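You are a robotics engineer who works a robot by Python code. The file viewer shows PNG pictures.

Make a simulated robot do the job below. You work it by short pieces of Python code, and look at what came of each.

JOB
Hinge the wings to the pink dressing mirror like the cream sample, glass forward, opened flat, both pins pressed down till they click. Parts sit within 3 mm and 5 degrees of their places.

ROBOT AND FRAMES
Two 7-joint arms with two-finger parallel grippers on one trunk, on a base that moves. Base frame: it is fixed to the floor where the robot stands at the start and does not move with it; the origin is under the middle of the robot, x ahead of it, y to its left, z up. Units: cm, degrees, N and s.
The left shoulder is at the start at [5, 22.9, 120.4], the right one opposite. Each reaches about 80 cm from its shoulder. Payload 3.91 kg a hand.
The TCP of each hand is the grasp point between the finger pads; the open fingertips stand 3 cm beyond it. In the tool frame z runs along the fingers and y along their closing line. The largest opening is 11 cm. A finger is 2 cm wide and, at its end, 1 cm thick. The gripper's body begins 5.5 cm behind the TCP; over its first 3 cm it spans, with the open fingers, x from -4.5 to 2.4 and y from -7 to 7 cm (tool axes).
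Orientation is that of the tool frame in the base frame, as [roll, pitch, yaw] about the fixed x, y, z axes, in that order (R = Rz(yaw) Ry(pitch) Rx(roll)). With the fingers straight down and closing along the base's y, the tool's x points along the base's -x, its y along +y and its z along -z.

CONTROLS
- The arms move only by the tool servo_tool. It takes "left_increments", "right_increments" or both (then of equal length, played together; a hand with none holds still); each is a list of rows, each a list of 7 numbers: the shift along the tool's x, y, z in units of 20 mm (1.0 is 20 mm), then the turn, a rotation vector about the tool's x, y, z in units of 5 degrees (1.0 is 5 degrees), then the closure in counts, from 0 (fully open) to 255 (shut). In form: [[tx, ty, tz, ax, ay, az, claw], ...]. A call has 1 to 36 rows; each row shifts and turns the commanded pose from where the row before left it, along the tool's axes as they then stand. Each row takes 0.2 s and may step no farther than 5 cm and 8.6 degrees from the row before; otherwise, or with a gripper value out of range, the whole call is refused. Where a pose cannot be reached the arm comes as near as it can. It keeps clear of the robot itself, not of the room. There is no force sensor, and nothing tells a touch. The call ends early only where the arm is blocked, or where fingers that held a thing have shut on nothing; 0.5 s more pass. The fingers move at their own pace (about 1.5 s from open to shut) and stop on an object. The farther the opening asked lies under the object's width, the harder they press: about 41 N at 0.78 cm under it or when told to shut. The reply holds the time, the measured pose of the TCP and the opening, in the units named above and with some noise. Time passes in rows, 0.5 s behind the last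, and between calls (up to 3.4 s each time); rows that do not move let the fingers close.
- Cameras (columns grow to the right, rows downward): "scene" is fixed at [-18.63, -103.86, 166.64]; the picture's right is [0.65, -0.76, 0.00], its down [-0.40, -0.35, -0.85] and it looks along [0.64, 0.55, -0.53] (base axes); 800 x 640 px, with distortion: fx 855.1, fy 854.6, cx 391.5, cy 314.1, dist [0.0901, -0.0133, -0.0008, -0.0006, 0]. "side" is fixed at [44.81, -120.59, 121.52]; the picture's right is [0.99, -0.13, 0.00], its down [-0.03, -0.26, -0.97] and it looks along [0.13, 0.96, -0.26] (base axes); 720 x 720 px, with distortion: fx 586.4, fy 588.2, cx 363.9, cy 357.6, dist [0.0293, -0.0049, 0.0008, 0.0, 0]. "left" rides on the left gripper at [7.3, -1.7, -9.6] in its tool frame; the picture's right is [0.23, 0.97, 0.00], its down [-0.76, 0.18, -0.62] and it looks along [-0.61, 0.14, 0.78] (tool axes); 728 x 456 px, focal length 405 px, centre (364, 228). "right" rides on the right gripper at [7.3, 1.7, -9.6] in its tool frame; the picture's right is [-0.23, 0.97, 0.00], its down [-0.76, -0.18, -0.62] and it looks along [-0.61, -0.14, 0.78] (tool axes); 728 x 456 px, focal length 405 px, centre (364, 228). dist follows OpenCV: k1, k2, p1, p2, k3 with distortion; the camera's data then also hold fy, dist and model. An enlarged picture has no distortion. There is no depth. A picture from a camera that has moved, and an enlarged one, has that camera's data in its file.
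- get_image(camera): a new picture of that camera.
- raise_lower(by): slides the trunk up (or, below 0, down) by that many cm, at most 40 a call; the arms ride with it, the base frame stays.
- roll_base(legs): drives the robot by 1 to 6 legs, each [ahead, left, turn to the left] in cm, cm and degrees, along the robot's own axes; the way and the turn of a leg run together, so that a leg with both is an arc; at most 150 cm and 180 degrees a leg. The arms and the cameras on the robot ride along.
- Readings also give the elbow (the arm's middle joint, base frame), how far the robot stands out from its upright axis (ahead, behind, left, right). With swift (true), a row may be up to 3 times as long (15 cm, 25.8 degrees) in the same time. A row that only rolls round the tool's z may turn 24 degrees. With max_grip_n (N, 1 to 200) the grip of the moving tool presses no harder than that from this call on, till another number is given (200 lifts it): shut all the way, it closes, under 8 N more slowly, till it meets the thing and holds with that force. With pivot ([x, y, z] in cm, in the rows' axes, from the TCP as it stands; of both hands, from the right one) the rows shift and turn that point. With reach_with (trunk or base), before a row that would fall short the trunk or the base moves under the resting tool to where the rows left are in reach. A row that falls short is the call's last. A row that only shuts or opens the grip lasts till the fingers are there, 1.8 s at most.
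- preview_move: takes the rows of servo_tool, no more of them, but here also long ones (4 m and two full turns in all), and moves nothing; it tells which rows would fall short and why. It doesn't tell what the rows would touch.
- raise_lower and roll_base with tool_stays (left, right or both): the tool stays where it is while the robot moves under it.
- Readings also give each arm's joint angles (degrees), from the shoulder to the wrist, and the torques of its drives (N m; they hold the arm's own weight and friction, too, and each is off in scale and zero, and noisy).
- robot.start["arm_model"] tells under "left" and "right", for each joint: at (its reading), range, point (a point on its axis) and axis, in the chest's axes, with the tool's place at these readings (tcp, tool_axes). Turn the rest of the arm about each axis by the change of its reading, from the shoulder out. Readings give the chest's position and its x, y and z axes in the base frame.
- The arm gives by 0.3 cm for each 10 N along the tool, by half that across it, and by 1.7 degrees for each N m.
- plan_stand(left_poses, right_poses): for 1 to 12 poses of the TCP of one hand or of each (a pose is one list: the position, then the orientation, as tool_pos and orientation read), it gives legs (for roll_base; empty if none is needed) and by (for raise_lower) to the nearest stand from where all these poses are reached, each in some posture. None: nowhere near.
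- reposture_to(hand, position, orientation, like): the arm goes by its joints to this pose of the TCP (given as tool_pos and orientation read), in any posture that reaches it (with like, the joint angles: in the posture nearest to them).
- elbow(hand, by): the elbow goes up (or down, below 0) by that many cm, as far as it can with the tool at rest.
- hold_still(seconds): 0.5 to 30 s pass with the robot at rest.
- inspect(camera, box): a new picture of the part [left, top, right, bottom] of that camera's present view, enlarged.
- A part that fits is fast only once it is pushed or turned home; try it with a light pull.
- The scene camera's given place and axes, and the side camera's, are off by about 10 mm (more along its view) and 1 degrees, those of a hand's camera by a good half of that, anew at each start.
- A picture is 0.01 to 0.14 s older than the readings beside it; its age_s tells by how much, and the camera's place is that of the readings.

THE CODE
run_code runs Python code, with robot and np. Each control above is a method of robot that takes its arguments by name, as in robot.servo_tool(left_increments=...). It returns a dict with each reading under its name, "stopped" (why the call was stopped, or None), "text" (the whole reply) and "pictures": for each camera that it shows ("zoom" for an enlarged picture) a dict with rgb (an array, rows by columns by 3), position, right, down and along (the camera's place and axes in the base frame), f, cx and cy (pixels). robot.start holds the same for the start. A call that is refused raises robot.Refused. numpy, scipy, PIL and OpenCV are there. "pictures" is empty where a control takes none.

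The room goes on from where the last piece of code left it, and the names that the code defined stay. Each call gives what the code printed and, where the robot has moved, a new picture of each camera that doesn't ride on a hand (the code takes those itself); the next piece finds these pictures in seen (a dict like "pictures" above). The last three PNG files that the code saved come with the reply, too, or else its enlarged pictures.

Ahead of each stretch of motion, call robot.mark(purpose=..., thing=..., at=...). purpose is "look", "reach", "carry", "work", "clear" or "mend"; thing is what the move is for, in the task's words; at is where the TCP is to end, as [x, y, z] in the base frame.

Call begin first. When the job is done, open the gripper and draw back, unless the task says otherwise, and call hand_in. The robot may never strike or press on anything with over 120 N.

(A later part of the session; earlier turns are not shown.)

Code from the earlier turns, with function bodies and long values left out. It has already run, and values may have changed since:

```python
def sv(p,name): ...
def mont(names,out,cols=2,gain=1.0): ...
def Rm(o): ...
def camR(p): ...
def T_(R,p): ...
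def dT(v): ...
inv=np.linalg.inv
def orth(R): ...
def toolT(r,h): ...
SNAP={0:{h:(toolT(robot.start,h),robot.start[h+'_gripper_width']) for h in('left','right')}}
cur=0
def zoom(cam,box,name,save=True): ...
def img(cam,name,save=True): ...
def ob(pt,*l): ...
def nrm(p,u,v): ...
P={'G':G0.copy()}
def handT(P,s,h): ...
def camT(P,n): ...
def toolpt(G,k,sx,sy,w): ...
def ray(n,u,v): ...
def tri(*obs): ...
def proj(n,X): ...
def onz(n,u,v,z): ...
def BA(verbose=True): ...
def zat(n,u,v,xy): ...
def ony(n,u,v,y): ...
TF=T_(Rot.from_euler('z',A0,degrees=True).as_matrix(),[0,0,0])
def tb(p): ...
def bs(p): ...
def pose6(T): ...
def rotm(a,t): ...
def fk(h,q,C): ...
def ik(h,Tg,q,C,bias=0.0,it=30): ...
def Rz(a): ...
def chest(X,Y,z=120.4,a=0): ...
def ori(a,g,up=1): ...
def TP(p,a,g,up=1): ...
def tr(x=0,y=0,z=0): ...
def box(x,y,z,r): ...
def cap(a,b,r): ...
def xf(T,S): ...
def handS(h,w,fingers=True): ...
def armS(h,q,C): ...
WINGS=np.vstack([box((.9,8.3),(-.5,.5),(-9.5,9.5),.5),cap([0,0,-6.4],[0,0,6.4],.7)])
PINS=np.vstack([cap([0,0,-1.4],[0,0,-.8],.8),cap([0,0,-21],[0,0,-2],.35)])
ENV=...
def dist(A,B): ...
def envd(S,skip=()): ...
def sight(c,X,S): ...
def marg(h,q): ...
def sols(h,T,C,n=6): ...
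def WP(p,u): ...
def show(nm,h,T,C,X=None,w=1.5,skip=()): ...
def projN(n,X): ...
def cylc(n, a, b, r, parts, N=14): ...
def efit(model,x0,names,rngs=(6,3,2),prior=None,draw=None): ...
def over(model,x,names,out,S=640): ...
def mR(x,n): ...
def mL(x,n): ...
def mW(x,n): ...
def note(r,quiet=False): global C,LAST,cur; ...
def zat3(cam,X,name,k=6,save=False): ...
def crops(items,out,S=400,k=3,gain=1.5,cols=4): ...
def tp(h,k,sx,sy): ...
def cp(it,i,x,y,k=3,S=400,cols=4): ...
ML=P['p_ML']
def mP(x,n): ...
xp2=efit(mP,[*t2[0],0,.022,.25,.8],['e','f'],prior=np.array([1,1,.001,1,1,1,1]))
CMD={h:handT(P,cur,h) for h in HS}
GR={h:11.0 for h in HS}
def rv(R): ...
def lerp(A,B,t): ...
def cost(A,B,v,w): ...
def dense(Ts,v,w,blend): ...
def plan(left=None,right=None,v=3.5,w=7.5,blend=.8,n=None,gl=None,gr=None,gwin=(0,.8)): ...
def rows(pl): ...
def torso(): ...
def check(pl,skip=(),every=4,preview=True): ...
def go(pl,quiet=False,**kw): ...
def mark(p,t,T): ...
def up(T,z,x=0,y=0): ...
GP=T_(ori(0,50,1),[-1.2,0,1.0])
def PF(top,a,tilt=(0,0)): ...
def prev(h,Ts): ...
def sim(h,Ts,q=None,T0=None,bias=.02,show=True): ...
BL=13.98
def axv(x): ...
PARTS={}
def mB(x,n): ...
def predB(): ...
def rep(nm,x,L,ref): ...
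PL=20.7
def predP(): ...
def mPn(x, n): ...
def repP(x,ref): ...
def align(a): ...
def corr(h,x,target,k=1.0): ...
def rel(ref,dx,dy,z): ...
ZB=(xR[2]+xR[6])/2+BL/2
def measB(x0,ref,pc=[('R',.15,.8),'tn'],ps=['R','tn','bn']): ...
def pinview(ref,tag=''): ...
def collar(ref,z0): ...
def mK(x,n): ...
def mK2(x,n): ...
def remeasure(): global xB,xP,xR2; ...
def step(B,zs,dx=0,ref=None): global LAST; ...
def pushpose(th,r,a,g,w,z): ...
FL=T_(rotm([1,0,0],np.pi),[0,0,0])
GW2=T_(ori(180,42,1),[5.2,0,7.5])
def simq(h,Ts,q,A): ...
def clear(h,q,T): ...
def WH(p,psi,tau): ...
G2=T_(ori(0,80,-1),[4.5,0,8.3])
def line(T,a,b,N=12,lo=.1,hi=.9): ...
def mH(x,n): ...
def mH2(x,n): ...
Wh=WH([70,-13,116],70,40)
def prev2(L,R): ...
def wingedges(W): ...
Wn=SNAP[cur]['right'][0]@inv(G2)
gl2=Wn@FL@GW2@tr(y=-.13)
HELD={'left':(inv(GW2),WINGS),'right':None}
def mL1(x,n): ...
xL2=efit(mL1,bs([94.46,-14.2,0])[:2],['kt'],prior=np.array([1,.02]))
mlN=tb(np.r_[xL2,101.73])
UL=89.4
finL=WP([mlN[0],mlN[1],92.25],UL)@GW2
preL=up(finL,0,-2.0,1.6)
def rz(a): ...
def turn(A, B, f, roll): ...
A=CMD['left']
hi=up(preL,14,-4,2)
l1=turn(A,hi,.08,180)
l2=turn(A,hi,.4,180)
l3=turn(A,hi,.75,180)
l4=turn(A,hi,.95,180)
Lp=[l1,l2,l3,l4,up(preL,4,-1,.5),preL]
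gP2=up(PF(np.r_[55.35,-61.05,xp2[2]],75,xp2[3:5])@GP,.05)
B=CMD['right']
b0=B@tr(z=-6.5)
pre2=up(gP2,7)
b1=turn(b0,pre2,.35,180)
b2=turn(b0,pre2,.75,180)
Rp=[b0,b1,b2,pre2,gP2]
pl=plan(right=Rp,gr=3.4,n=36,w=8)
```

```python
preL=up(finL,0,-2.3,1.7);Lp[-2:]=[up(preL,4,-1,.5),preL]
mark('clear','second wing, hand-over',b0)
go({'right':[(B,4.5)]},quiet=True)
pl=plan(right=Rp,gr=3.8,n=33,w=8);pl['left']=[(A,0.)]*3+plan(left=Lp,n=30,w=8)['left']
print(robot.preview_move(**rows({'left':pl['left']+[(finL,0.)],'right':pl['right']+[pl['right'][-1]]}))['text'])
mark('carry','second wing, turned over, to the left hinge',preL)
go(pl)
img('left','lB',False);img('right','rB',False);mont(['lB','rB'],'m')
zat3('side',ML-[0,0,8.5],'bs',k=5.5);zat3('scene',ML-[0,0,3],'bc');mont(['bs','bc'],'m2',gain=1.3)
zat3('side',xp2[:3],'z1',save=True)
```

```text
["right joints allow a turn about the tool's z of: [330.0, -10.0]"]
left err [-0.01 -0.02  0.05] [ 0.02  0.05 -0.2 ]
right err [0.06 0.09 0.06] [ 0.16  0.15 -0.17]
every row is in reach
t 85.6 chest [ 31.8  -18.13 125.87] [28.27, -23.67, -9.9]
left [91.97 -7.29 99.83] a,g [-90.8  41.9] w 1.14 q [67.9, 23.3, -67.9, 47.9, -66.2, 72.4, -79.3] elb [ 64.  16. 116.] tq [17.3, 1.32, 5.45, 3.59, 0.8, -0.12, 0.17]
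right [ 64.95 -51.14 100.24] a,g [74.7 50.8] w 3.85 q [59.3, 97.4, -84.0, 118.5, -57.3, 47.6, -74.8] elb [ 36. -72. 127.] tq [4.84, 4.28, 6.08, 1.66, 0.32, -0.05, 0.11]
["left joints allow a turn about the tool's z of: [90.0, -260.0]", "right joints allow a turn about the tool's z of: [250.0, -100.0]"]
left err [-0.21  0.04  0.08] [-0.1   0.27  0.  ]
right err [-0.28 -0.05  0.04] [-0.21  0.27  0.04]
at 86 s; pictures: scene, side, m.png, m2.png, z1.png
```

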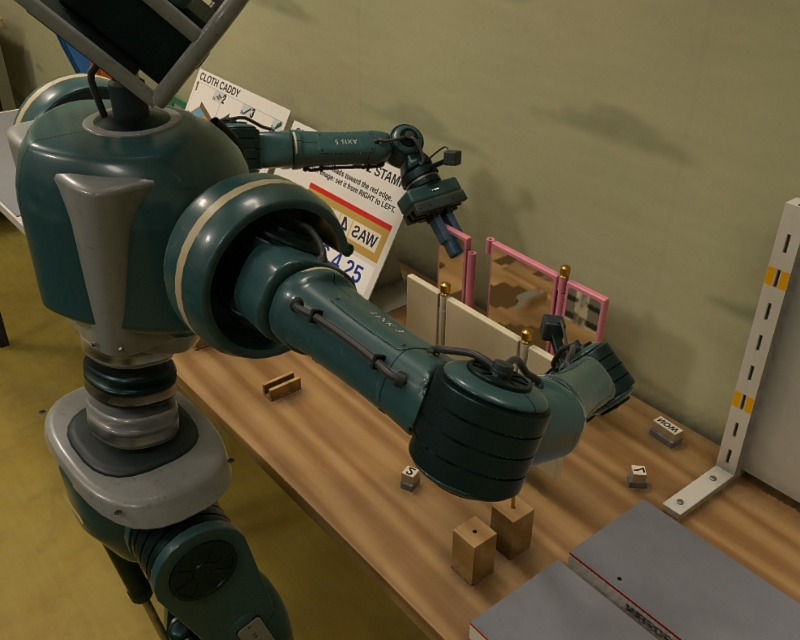

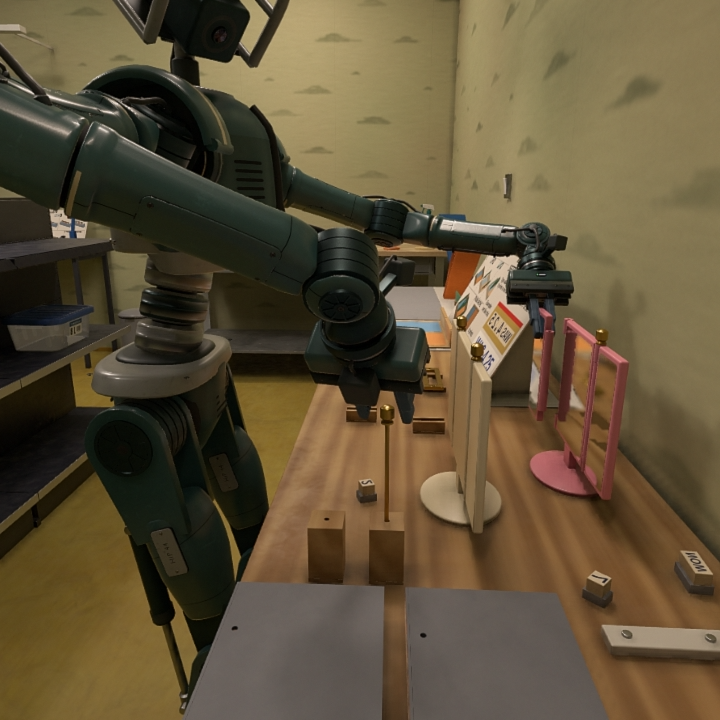

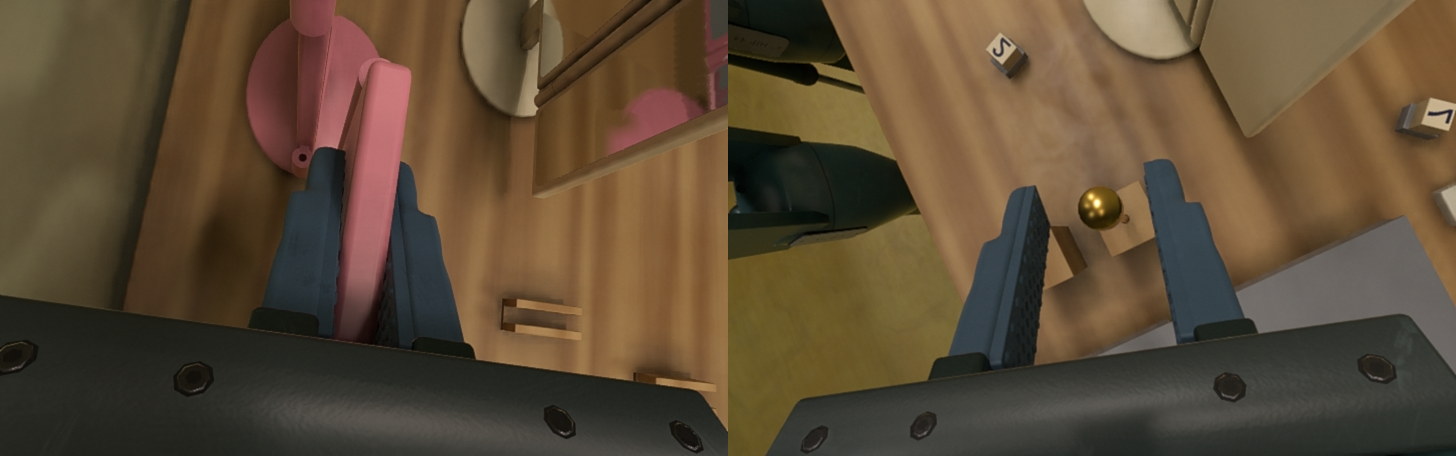

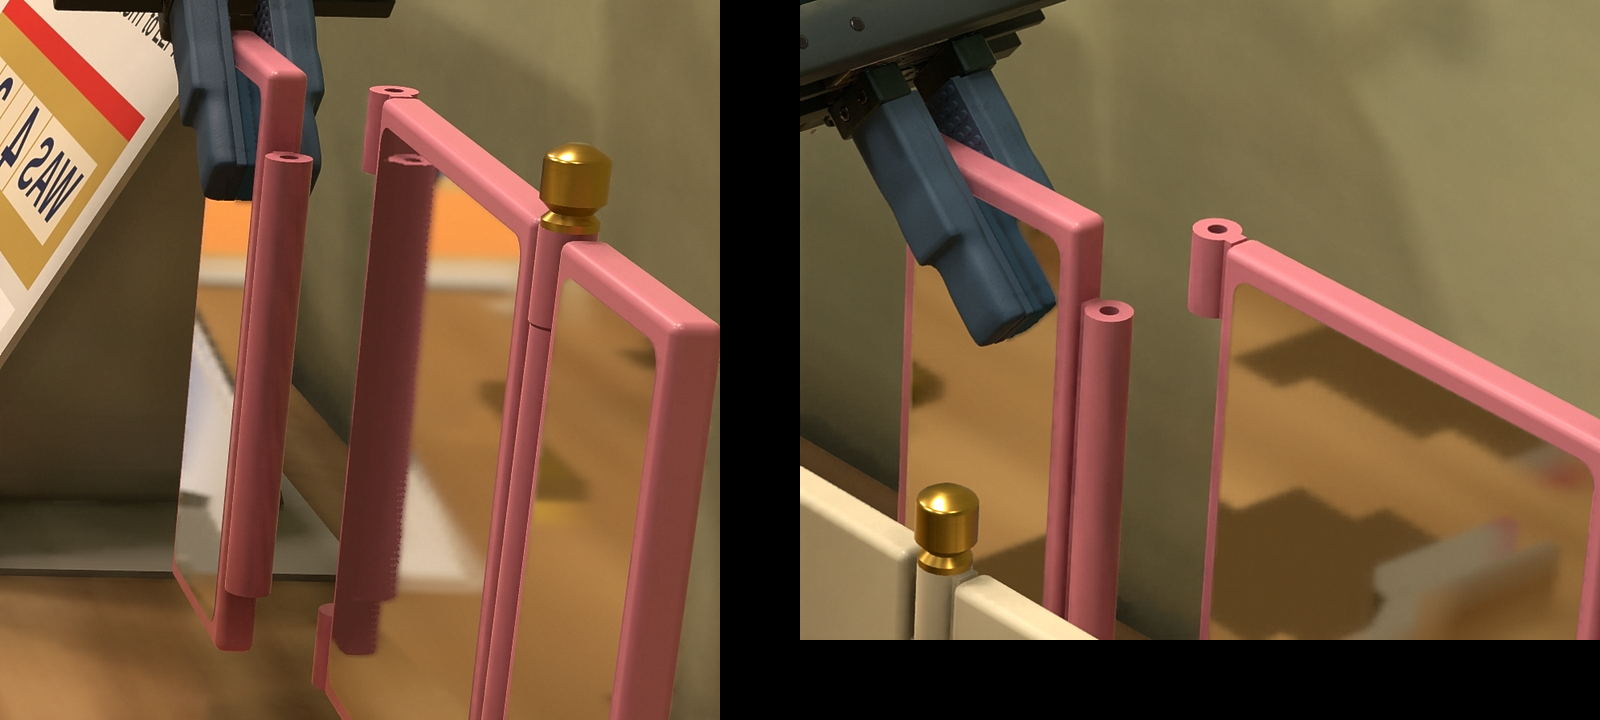

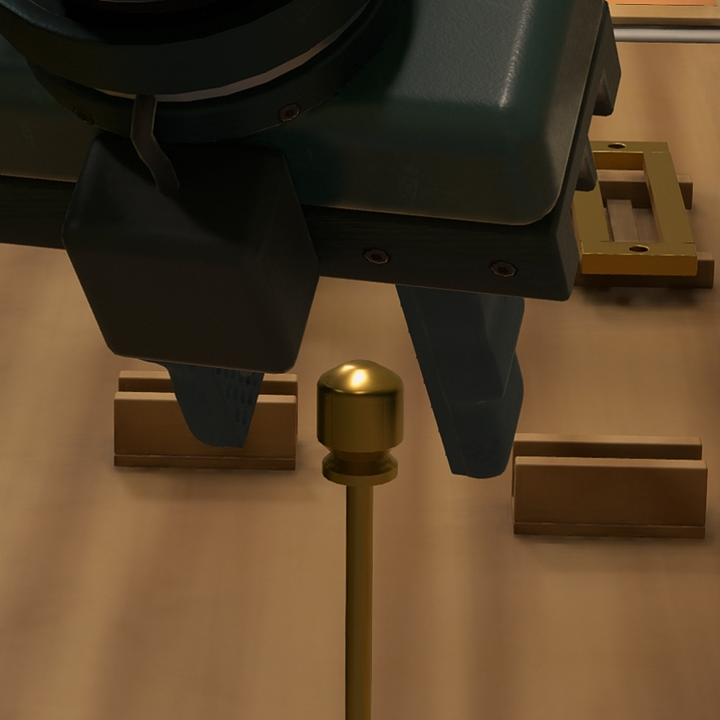

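```python
def mL2(x,n):return cylc(n,[x[0],x[1],x[2]-2.467],[x[0],x[1],x[2]],.7,['L','tf']+(['tn'] if n=='bc' else []))
xL2=efit(mL2,np.r_[xL2[:2],101.734],['bs','bc'],rngs=(4,2));print(tb(xL2))
PARTS.update(bs=[('R',.2,.9),'tn','bn'],bc=[('R',.3,.95),'tn'])
x0=predB();rep('pred',x0,BL,xL2)
xB=efit(mB,x0,['bs','bc'],rngs=(8,4,2),draw='o1');rep('barrel',xB,BL,xL2)
print('hole',tri(('bs',289,157),('bc',309.5,311)),xB[:3])
img('right','rB',False)
dh=onz('rB',372,208,98.6)-onz('rB',366,214,98.6);print('head offset',TF[:3,:3].T@dh)
crops([('rB',(366,214))],'m')
```

```text
n 52 med 0.09 x [ 90.266 -31.181 101.735]
[ 94.43662438 -14.20905002 101.73484147]
pred top [-2.524  1.716 99.329] bottom [-2.59   1.692 85.349]
n 55 med 0.32 x [ 88.128 -29.105  99.257   0.012   0.015]
barrel top [-2.48   1.652 99.257] bottom [-2.6    1.416 85.279]
hole (array([ 88.12 , -29.18 ,  99.273]), [0.003, 0.003]) [ 88.12828515 -29.10487007  99.25696995]
head offset [0.29569725 0.10565576 0.        ]
at 86 s; pictures: o1.png, m.png
```

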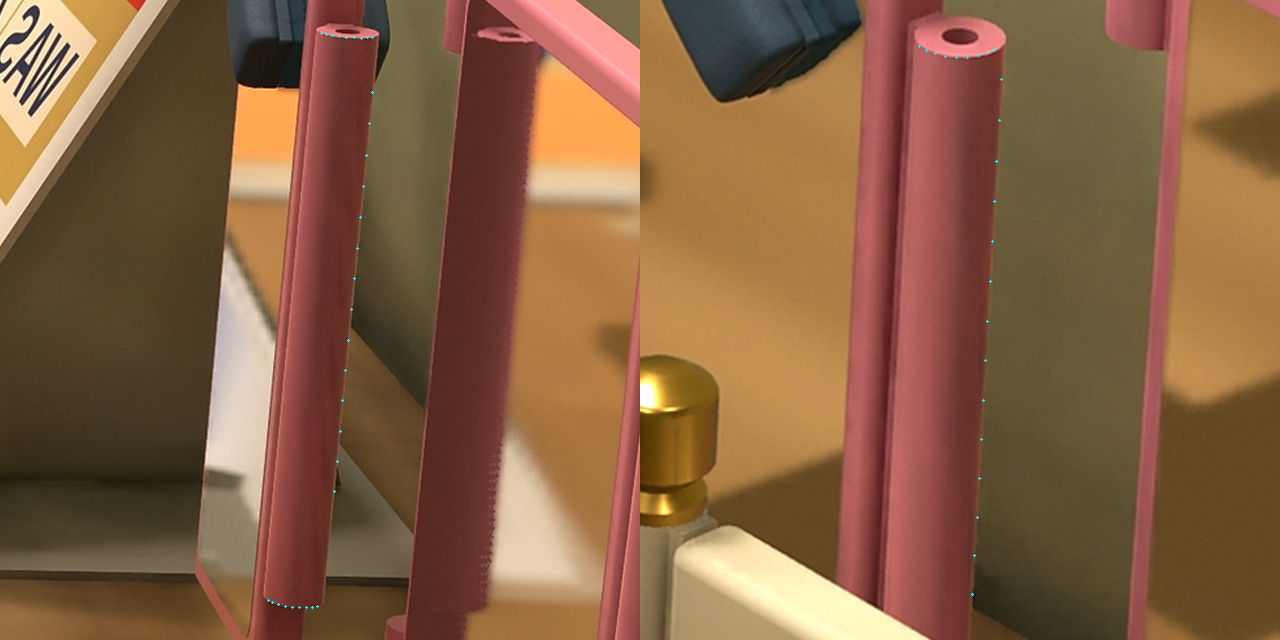

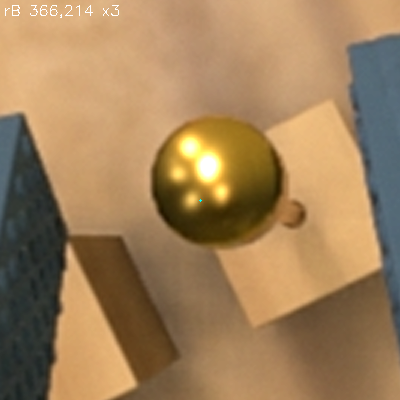

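```python
ZBL=ZB-.005
tL=corr('left',xB,rel(xL2,-1.25,1.15,ZBL),k=.9)
mark('carry','second wing between the knuckles',finL)
go(plan(left=[tL],right=[up(CMD['right'],0,.2,.08)],v=.8,gr=2.5))
def measL(x0,ps=[('R',.2,.9),'tn','bn'],pc=[('R',.3,.95),'tn']):
    zat3('side',ML-[0,0,8.5],'bs',k=5.8);zat3('scene',ML-[0,0,6],'bc');PARTS.update(bs=ps,bc=pc)
    x=efit(mB,x0,['bs','bc'],rngs=(6,3,2),draw='o1');rep('barrel',x,BL,xL2);return x
xB=measL(np.r_[rel(xL2,-1.25,1.15,ZBL),0,0]);print(ZBL)
img('right','rB',False);crops([('rB',(366,214))],'m')
```

```text
t 86.7 chest [ 31.81 -18.14 125.86] [28.27, -23.67, -9.9]
left [93.38 -7.97 99.75] a,g [-90.4  42.7] w 1.14 q [69.5, 19.7, -68.1, 41.7, -66.8, 73.3, -81.6] elb [ 64.  14. 116.] tq [17.22, 1.34, 5.14, 3.71, 0.81, -0.14, 0.17]
right [ 65.45 -51.08 100.23] a,g [74.7 50.8] w 2.53 q [59.4, 96.9, -83.6, 118.1, -57.5, 47.9, -74.3] elb [ 36. -72. 127.] tq [4.93, 3.66, 6.06, 1.11, 0.51, -0.02, -0.04]
["left joints allow a turn about the tool's z of: [90.0, -260.0]", "right joints allow a turn about the tool's z of: [250.0, -100.0]"]
left err [-0.03 -0.12 -0.03] [-0.17  0.16 -0.  ]
right err [ 0.02 -0.07  0.03] [-0.21  0.27  0.04]
n 55 med 0.27 x [ 89.287 -29.874  99.163  -0.001  -0.   ]
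barrel top [-1.2    1.106 99.163] bottom [-1.19   1.112 85.183]
99.21078467198389
at 87 s; pictures: scene, side, o1.png, m.png
```

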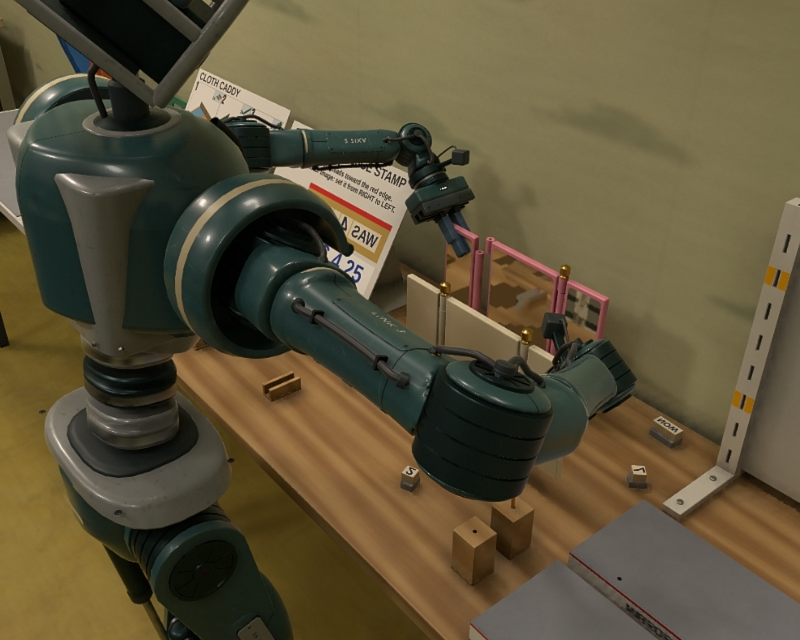

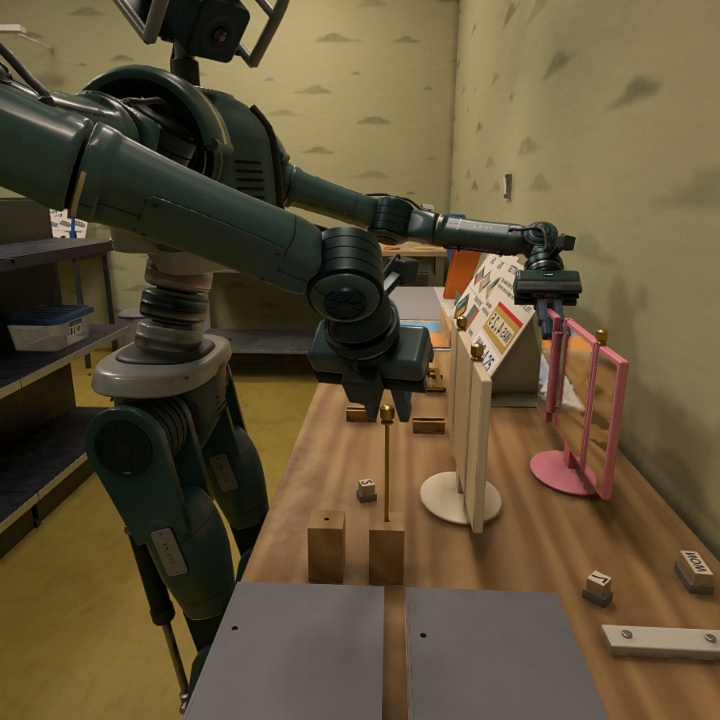

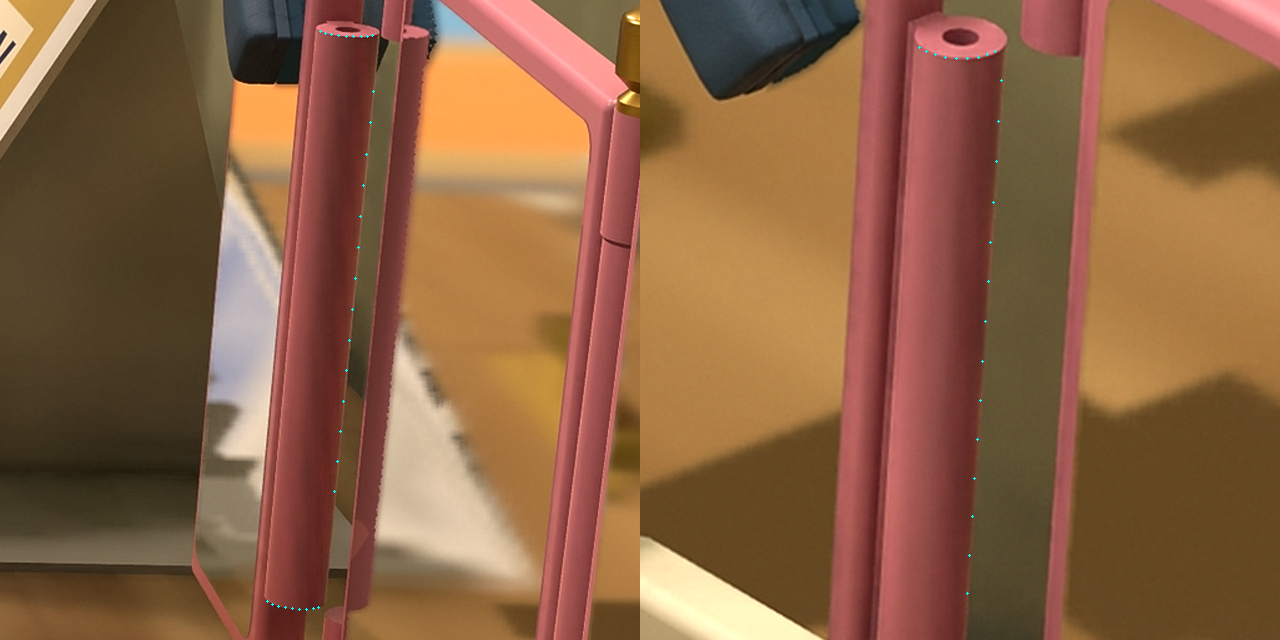

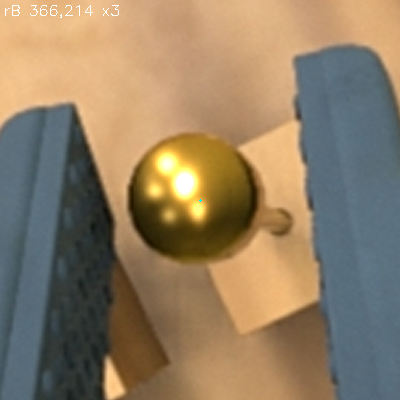

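```python
tL=up(CMD['left'],.055,.06,-.05);tR=up(CMD['right'],0,-.08,.04)
go({'left':[(tL,0.)]*3,'right':[(tR,2.2),(tR,0.),(tR,0.)]})
xB=measL(np.r_[rel(xL2,-1.15,1.05,ZBL),0,0])
if abs(xB[2]-ZBL)<.03:
    tL=corr('left',xB,rel(xL2,0,0,ZBL),k=.5)
    go(plan(left=[tL],v=.45))
    xB=measL(np.r_[rel(xL2,0,0,ZBL),0,0],ps=[('L',.1,.9)],pc=[('L',.3,.95),'tn'])
    crops([('bs',proj('bs',xL2-[0,0,1.5])),('bc',proj('bc',xL2-[0,0,1.5])),('bs',proj('bs',xL2-[0,0,16.5]))],'m',S=600,k=4,gain=1.4)
    img('left','lB')
```

```text
t 87.7 chest [ 31.81 -18.14 125.87] [28.27, -23.67, -9.9]
left [93.48 -7.91 99.82] a,g [-90.4  42.7] w 1.14 q [69.6, 19.4, -68.1, 41.3, -66.8, 73.4, -81.7] elb [ 65.  14. 116.] tq [17.12, 1.14, 5.21, 3.42, 0.87, -0.05, 0.13]
right [ 65.28 -50.99 100.22] a,g [74.4 50.8] w 1.42 q [59.3, 97.0, -83.6, 118.4, -57.7, 47.7, -74.1] elb [ 36. -72. 127.] tq [4.1, 4.17, 5.5, 1.58, 0.48, -0.06, 0.06]
["left joints allow a turn about the tool's z of: [90.0, -260.0]", "right joints allow a turn about the tool's z of: [250.0, -100.0]"]
left err [ 0.01 -0.01 -0.02] [-0.17  0.16 -0.  ]
right err [-0.07 -0.02  0.02] [-0.25  0.12 -0.08]
n 54 med 0.22 x [ 89.347 -29.984  99.245  -0.001  -0.001]
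barrel top [-1.121  1.01  99.245] bottom [-1.106  1.028 85.265]
at 88 s; pictures: scene, side, o1.png
```

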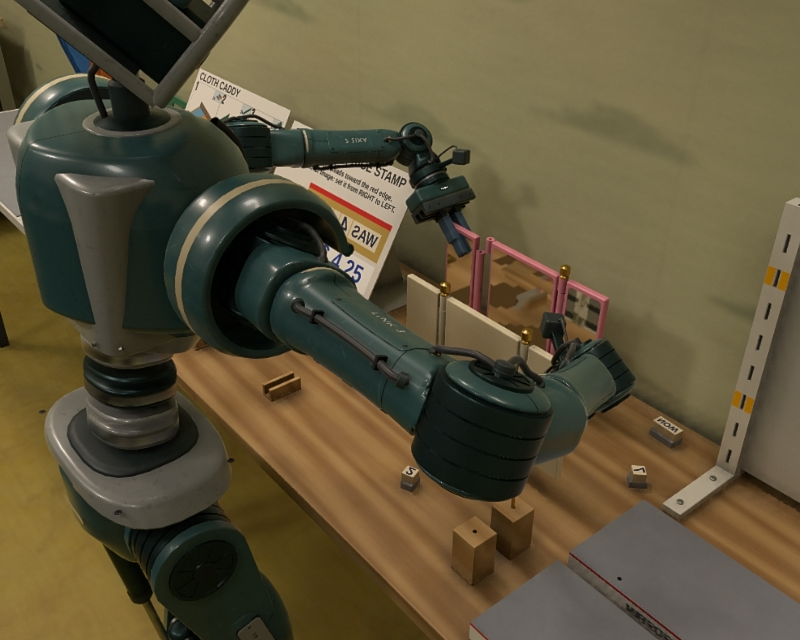

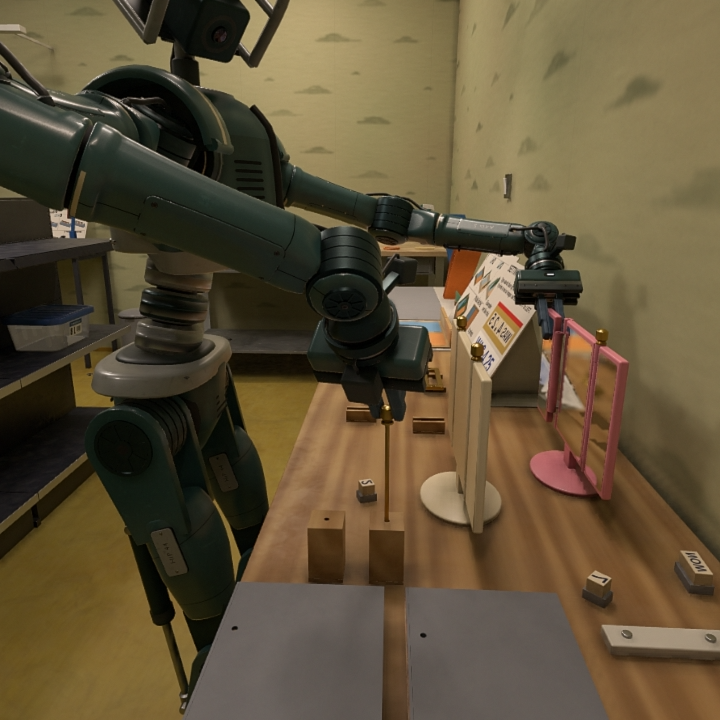

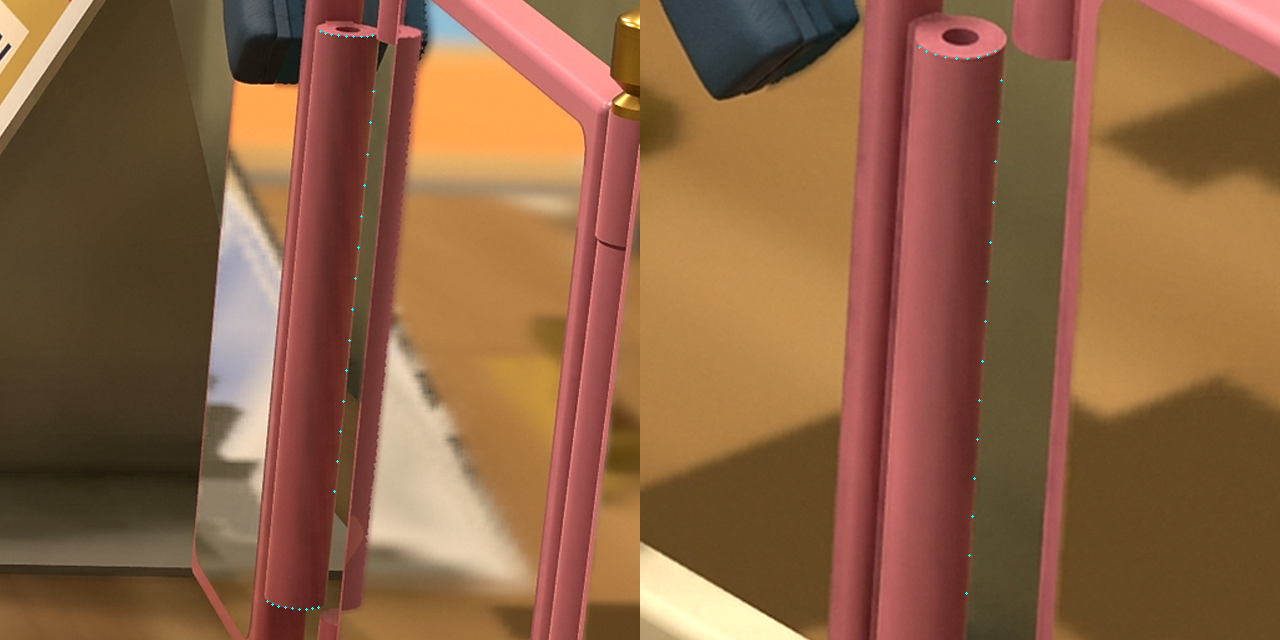

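```python
tL=corr('left',xB,rel(xL2,0,0,ZBL+.005),k=.5);s0=up(CMD['left'],-.03)
go({'left':[(lerp(s0,tL,t),0.) for t in(.04,.15,.38,.65,.88,1)]})
xB=measL(np.r_[rel(xL2,0,0,ZBL),0,0],ps=[('L',.1,.9)],pc=[('L',.3,.95),'tn'])
crops([('bs',proj('bs',xL2-[0,0,1.5])),('bc',proj('bc',xL2-[0,0,1.5])),('bs',proj('bs',xL2-[0,0,16.5]))],'m',S=600,k=4,gain=1.4)
img('left','lB')
```

```text
t 89.4 chest [ 31.8  -18.13 125.86] [28.27, -23.67, -9.9]
left [94.61 -8.77 99.66] a,g [-90.4  42.7] w 1.14 q [71.3, 14.5, -68.0, 32.7, -66.6, 74.9, -85.0] elb [ 66.  11. 117.] tq [17.84, 0.33, 4.65, 3.24, 0.8, 0.12, 0.09]
right [ 65.28 -50.98 100.22] a,g [74.4 50.8] w 1.42 q [59.3, 97.0, -83.6, 118.4, -57.7, 47.7, -74.1] elb [ 36. -72. 127.] tq [4.35, 3.67, 5.83, 1.51, 0.55, -0.1, 0.0]
["left joints allow a turn about the tool's z of: [90.0, -260.0]"]
left err [ 0.03  0.14 -0.15] [-0.14  0.13 -0.  ]
right err [-0.07 -0.01  0.02] [-0.25  0.12 -0.08]
n 35 med 0.04 x [ 90.301 -31.144  99.263  -0.004  -0.004]
barrel top [ 0.028  0.042 99.263] bottom [ 0.073  0.111 85.283]
at 89 s; pictures: scene, side, o1.png, m.png, lB.png
```

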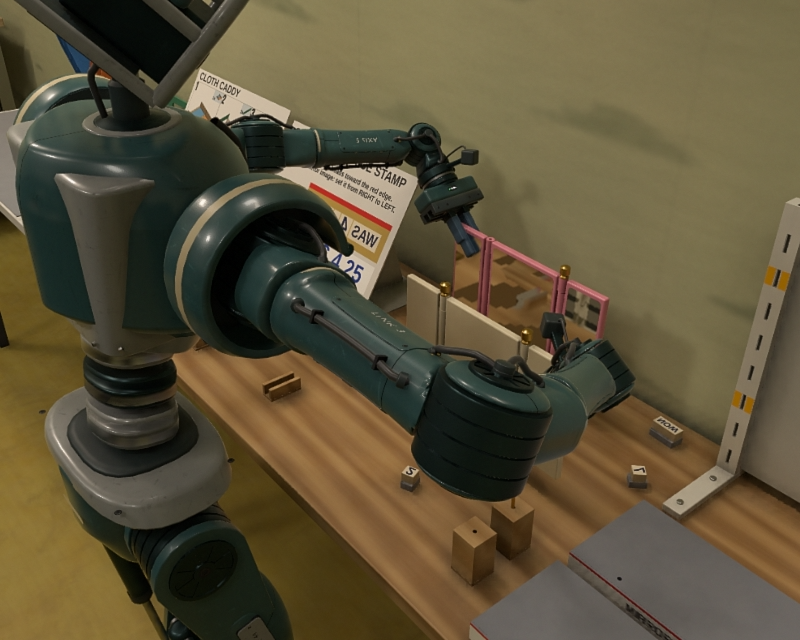

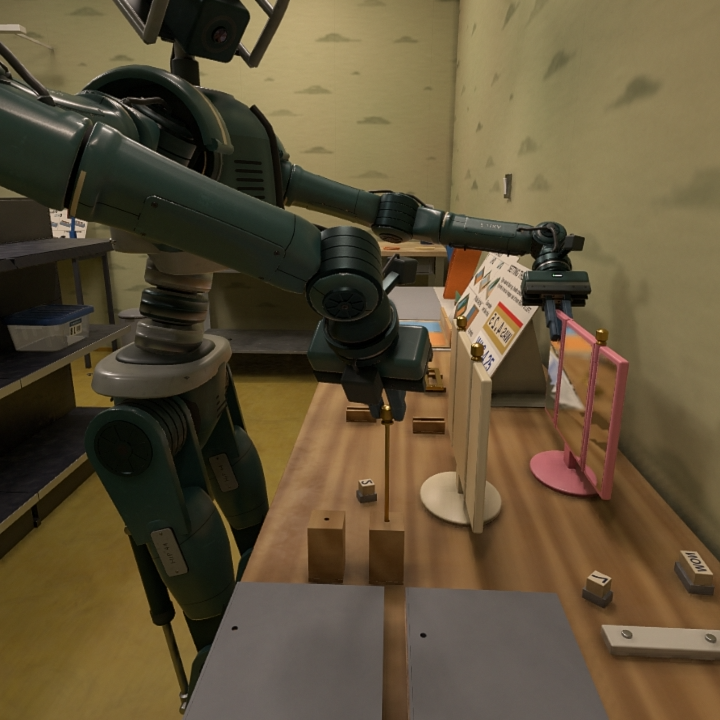

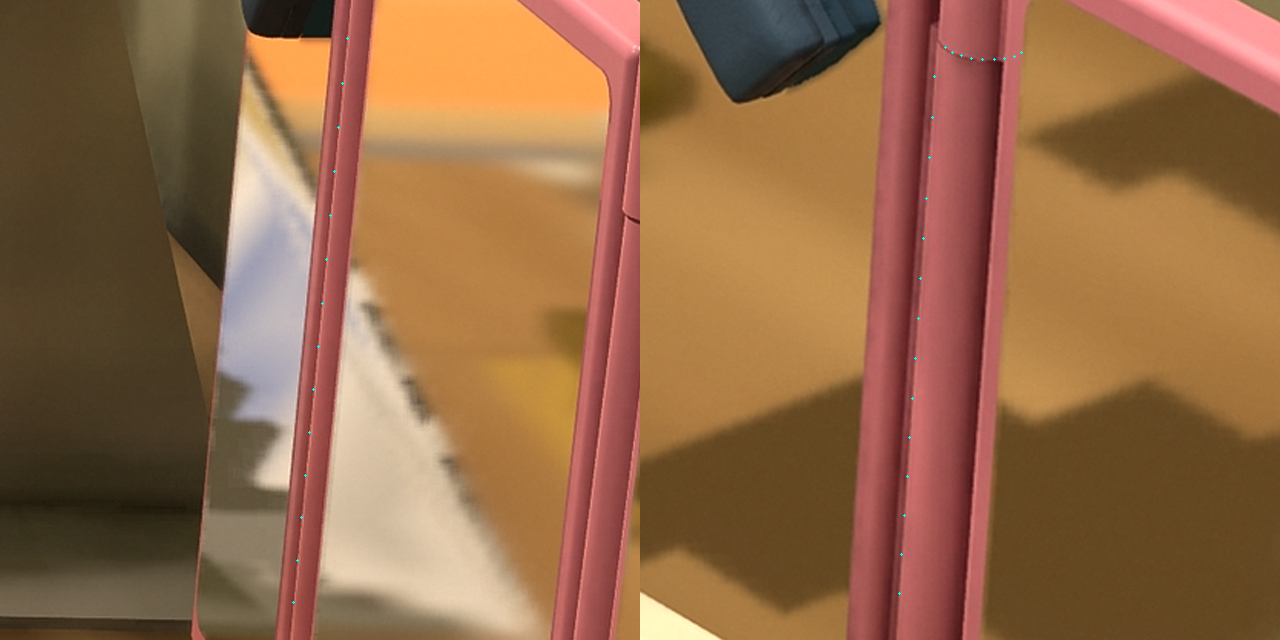

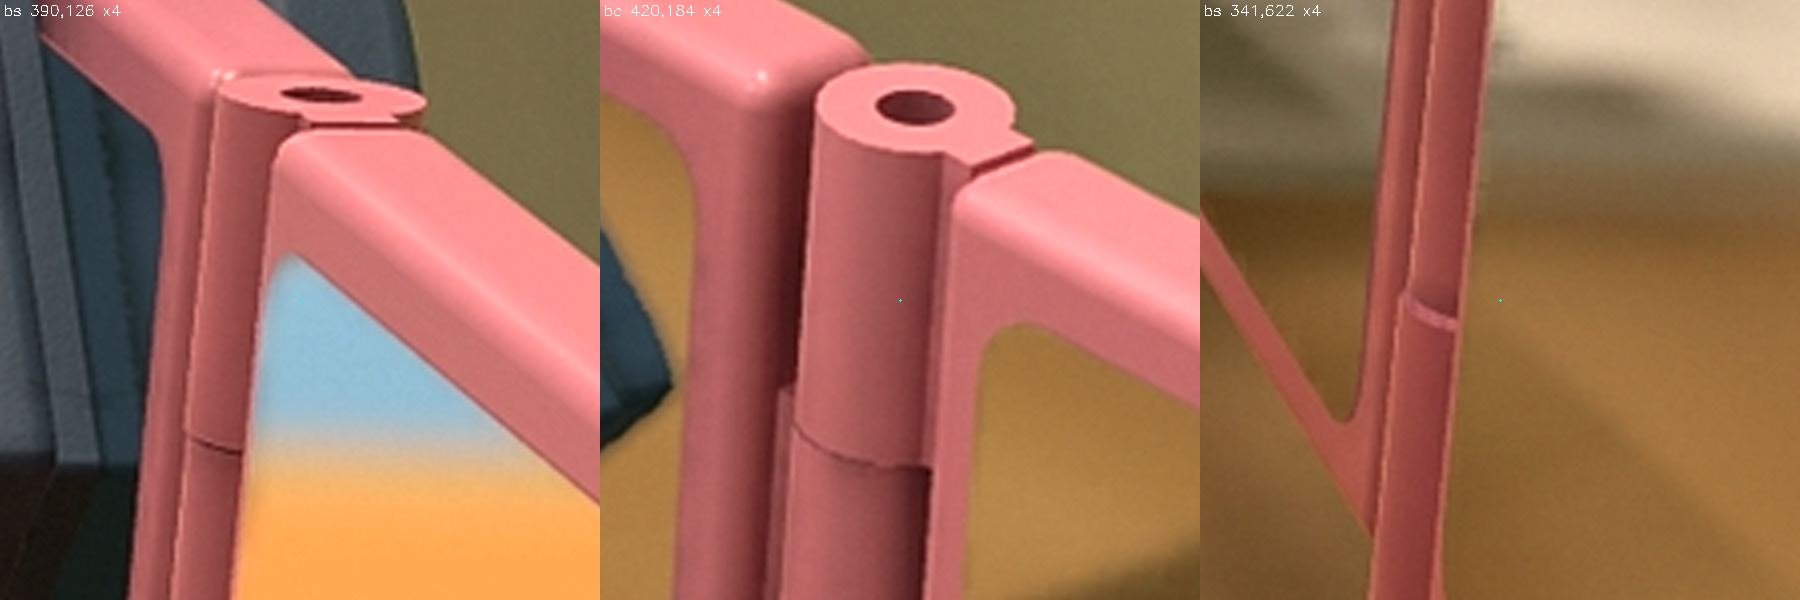

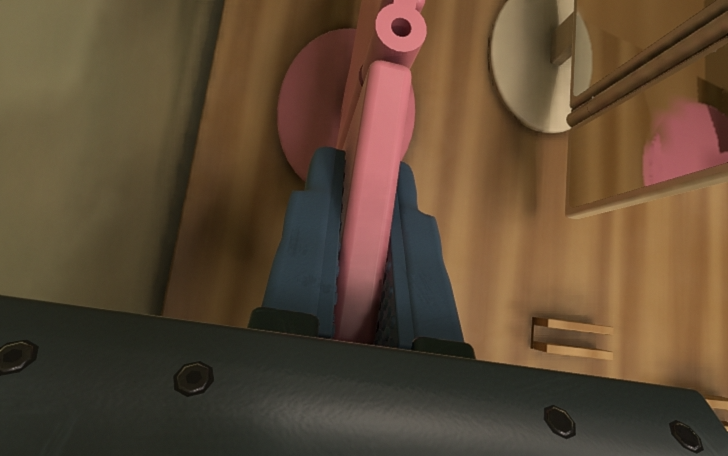

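```python
k=efit(lambda x,n:cylc(n,[x[0],x[1],x[2]-2.467],[x[0],x[1],x[2]],.7,['L','tf','tn'] if n=='bc' else ['L']),xL2,['bs','bc'],rngs=(3,2));print('knuckle shift',k-xL2)
HELD['right']=(inv(GP),PINS);ENV.pop('p2')
tL=corr('left',xB,np.r_[xL2[:2],xB[2]-.02],k=.9)
ax=np.array([xp2[3],xp2[4],1]);aL=60
overL=PF(xL2+[0,0,PL+.1+.8],aL)@GP
Rp=[T_(CMD['right'][:3,:3],CMD['right'][:3,3]+ax*10),PF(bs([70,-51,116]),74)@GP,PF(bs([75,-46,128.5]),70)@GP,PF(bs([84,-28,128.5]),65)@GP,up(overL,2,-1,-1),overL]
pl=plan(right=Rp,blend=.6);n=len(pl['right']);pl['left']=[(lerp(CMD['left'],tL,min(1,(i+1)/3)),0.) for i in range(n)]
HL=HELD['left'];HELD['left']=None
check(pl,every=3)
HELD['left']=HL
print('home',dist(xf(up(overL,-19.4),handS('right',1.4)),xf(tL,handS('left',1.2))),envd(xf(up(overL,-19.4),handS('right',1.4,False))),prev('right',Rp+[up(overL,-21)]))
```

```text
n 43 med 0.01 x [ 90.265 -31.181 101.739]
knuckle shift [-0.00116488 -0.00031218  0.00395102]
0 left [ 71.  15. -68.  33. -67.  75. -85.] ('mirror', 1.6) right [ 60.  98. -82. 119. -57.  49. -73.] ('sample', 8.2) hh 34.8
3 left [ 71.  14. -69.  33. -66.  75. -85.] ('mirror', 1.5) right [ 66. 101. -70. 121. -53.  64. -63.] ('sample', 9.0) hh 34.8
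6 left [ 72.  15. -69.  33. -65.  74. -85.] ('mirror', 1.5) right [ 73.  89. -57. 110. -54.  79. -49.] ('sample', 4.3) hh 34.8
9 left [ 72.  15. -69.  33. -65.  74. -85.] ('mirror', 1.5) right [ 86.  73. -52. 102. -60.  91. -31.] ('sample', 4.7) hh 34.8
12 left [ 72.  15. -70.  33. -65.  74. -85.] ('mirror', 1.5) right [ 92.  57. -57. 100. -69.  85. -18.] ('sample', 5.2) hh 29.7
15 left [ 72.  15. -70.  33. -64.  74. -85.] ('mirror', 1.5) right [ 96.  41. -64.  92. -77.  80. -10.] ('sample', 8.8) hh 19.9
18 left [ 72.  15. -71.  33. -64.  74. -85.] ('mirror', 1.5) right [ 97.  25. -71.  76. -83.  74.  -8.] ('mirror', 4.7) hh 10.3
21 left [ 72.  15. -71.  33. -64.  74. -85.] ('mirror', 1.5) right [ 96.  14. -74.  62. -85.  69. -11.] ('mirror', 0.2) hh 4.1
22 rows {('left', 'mirror'): (1.5, 1), ('left', 'torso'): (40.5, 21), ('left', 'marg'): (30.7, 13), ('left', '-ik'): (-0.0, 21), ('right', 'sample'): (2.8, 7), ('right', 'torso'): (23.4, 2), ('right', 'marg'): (22.2, 2), ('right', '-ik'): (-0.0, 21), 'hh': (4.1, 21), ('right', 'mirror'): (0.2, 21)}
every row is in reach
home 3.6184364535131737 ('mirror', 5.2) every row is in reach
at 89 s; pictures: scene, side
```

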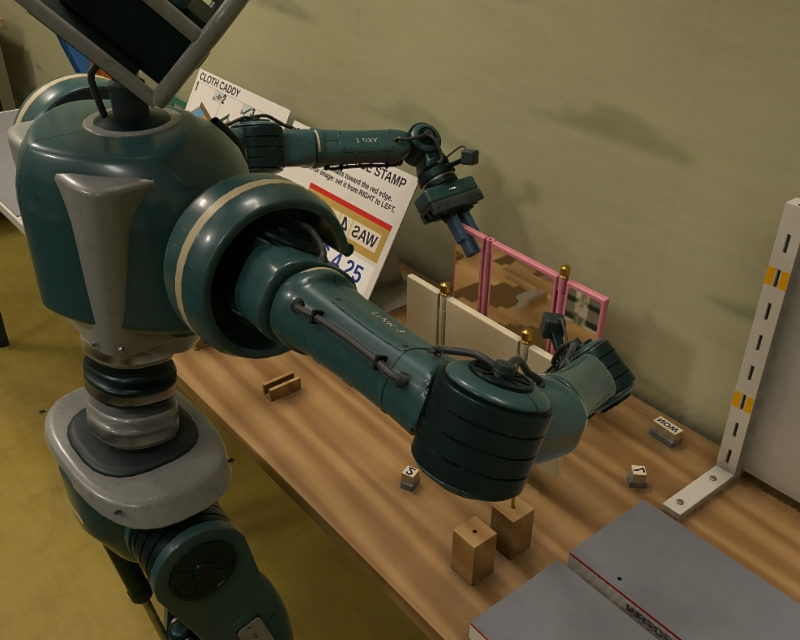

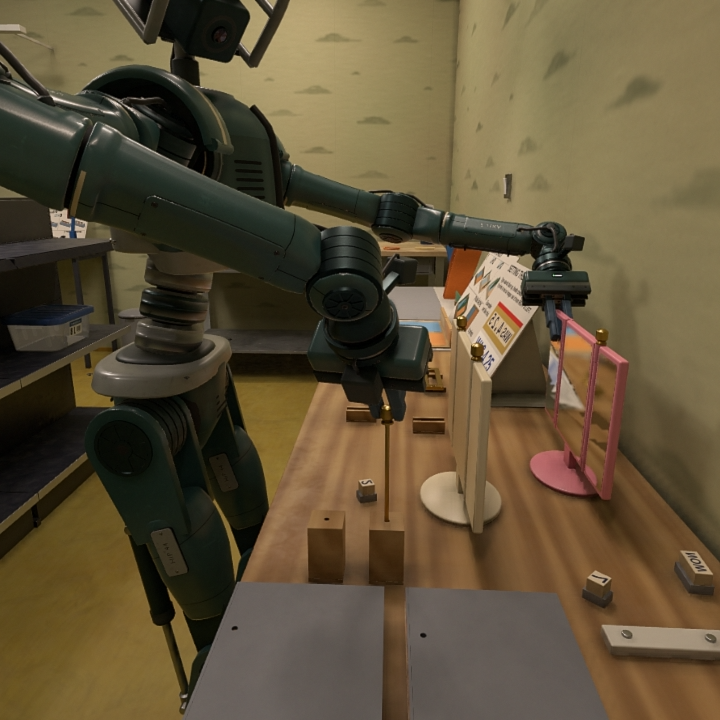

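```python
Rp[1]=PF(bs([68.5,-51,116]),74)@GP;Rp[2]=PF(bs([73.5,-46,128.5]),70)@GP
pl=plan(right=Rp,blend=.6,v=2.7);n=len(pl['right']);pl['left']=[(lerp(CMD['left'],tL,min(1,(i+1)/3)),0.) for i in range(n)]
print(robot.preview_move(**rows(pl))['text'])
mark('carry','second pin to the left hinge',overL)
go(pl)
def viewL():
    zat3('side',xL2+[0,0,5],'ps');zat3('scene',xL2,'pc');zat3('side',xL2-[0,0,8.5],'bs',k=5.8);zat3('left',xL2+[0,0,.5],'pk',k=3);zat3('side',xL2+[0,0,15],'ph');zat3('scene',xL2+[0,0,14],'pch')
    crops([('ps',proj('ps',xL2-[0,0,.6])),('pc',proj('pc',xL2-[0,0,.6])),('bs',proj('bs',xL2-[0,0,16.5]))],'m',S=600,k=3,gain=1.4);mont(['pk','pch'],'m2')
viewL()
```

```text
every row is in reach
t 96.0 chest [ 31.87 -18.15 125.54] [28.27, -23.67, -9.9]
left [94.44 -8.89 99.78] a,g [-90.4  42.7] w 1.14 q [71.2, 15.2, -68.0, 34.3, -66.7, 74.6, -84.0] elb [ 66.  12. 117.] tq [17.47, 0.66, 4.7, 3.09, 0.86, -0.01, 0.13]
right [ 93.94 -15.09 124.26] a,g [60.3 50.1] w 1.42 q [94.9, 12.8, -71.1, 60.8, -87.8, 70.8, -11.6] elb [ 68. -45. 129.] tq [18.86, 0.16, 6.34, 1.0, 0.16, -0.35, 0.0]
["left joints allow a turn about the tool's z of: [90.0, -260.0]", "right joints allow a turn about the tool's z of: [180.0, -160.0]"]
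left err [-0.12  0.06  0.02] [ 0.11 -0.04 -0.  ]
right err [ 0.11  0.16 -0.07] [-0.05  0.12  0.16]
at 96 s; pictures: scene, side, m.png, m2.png
```

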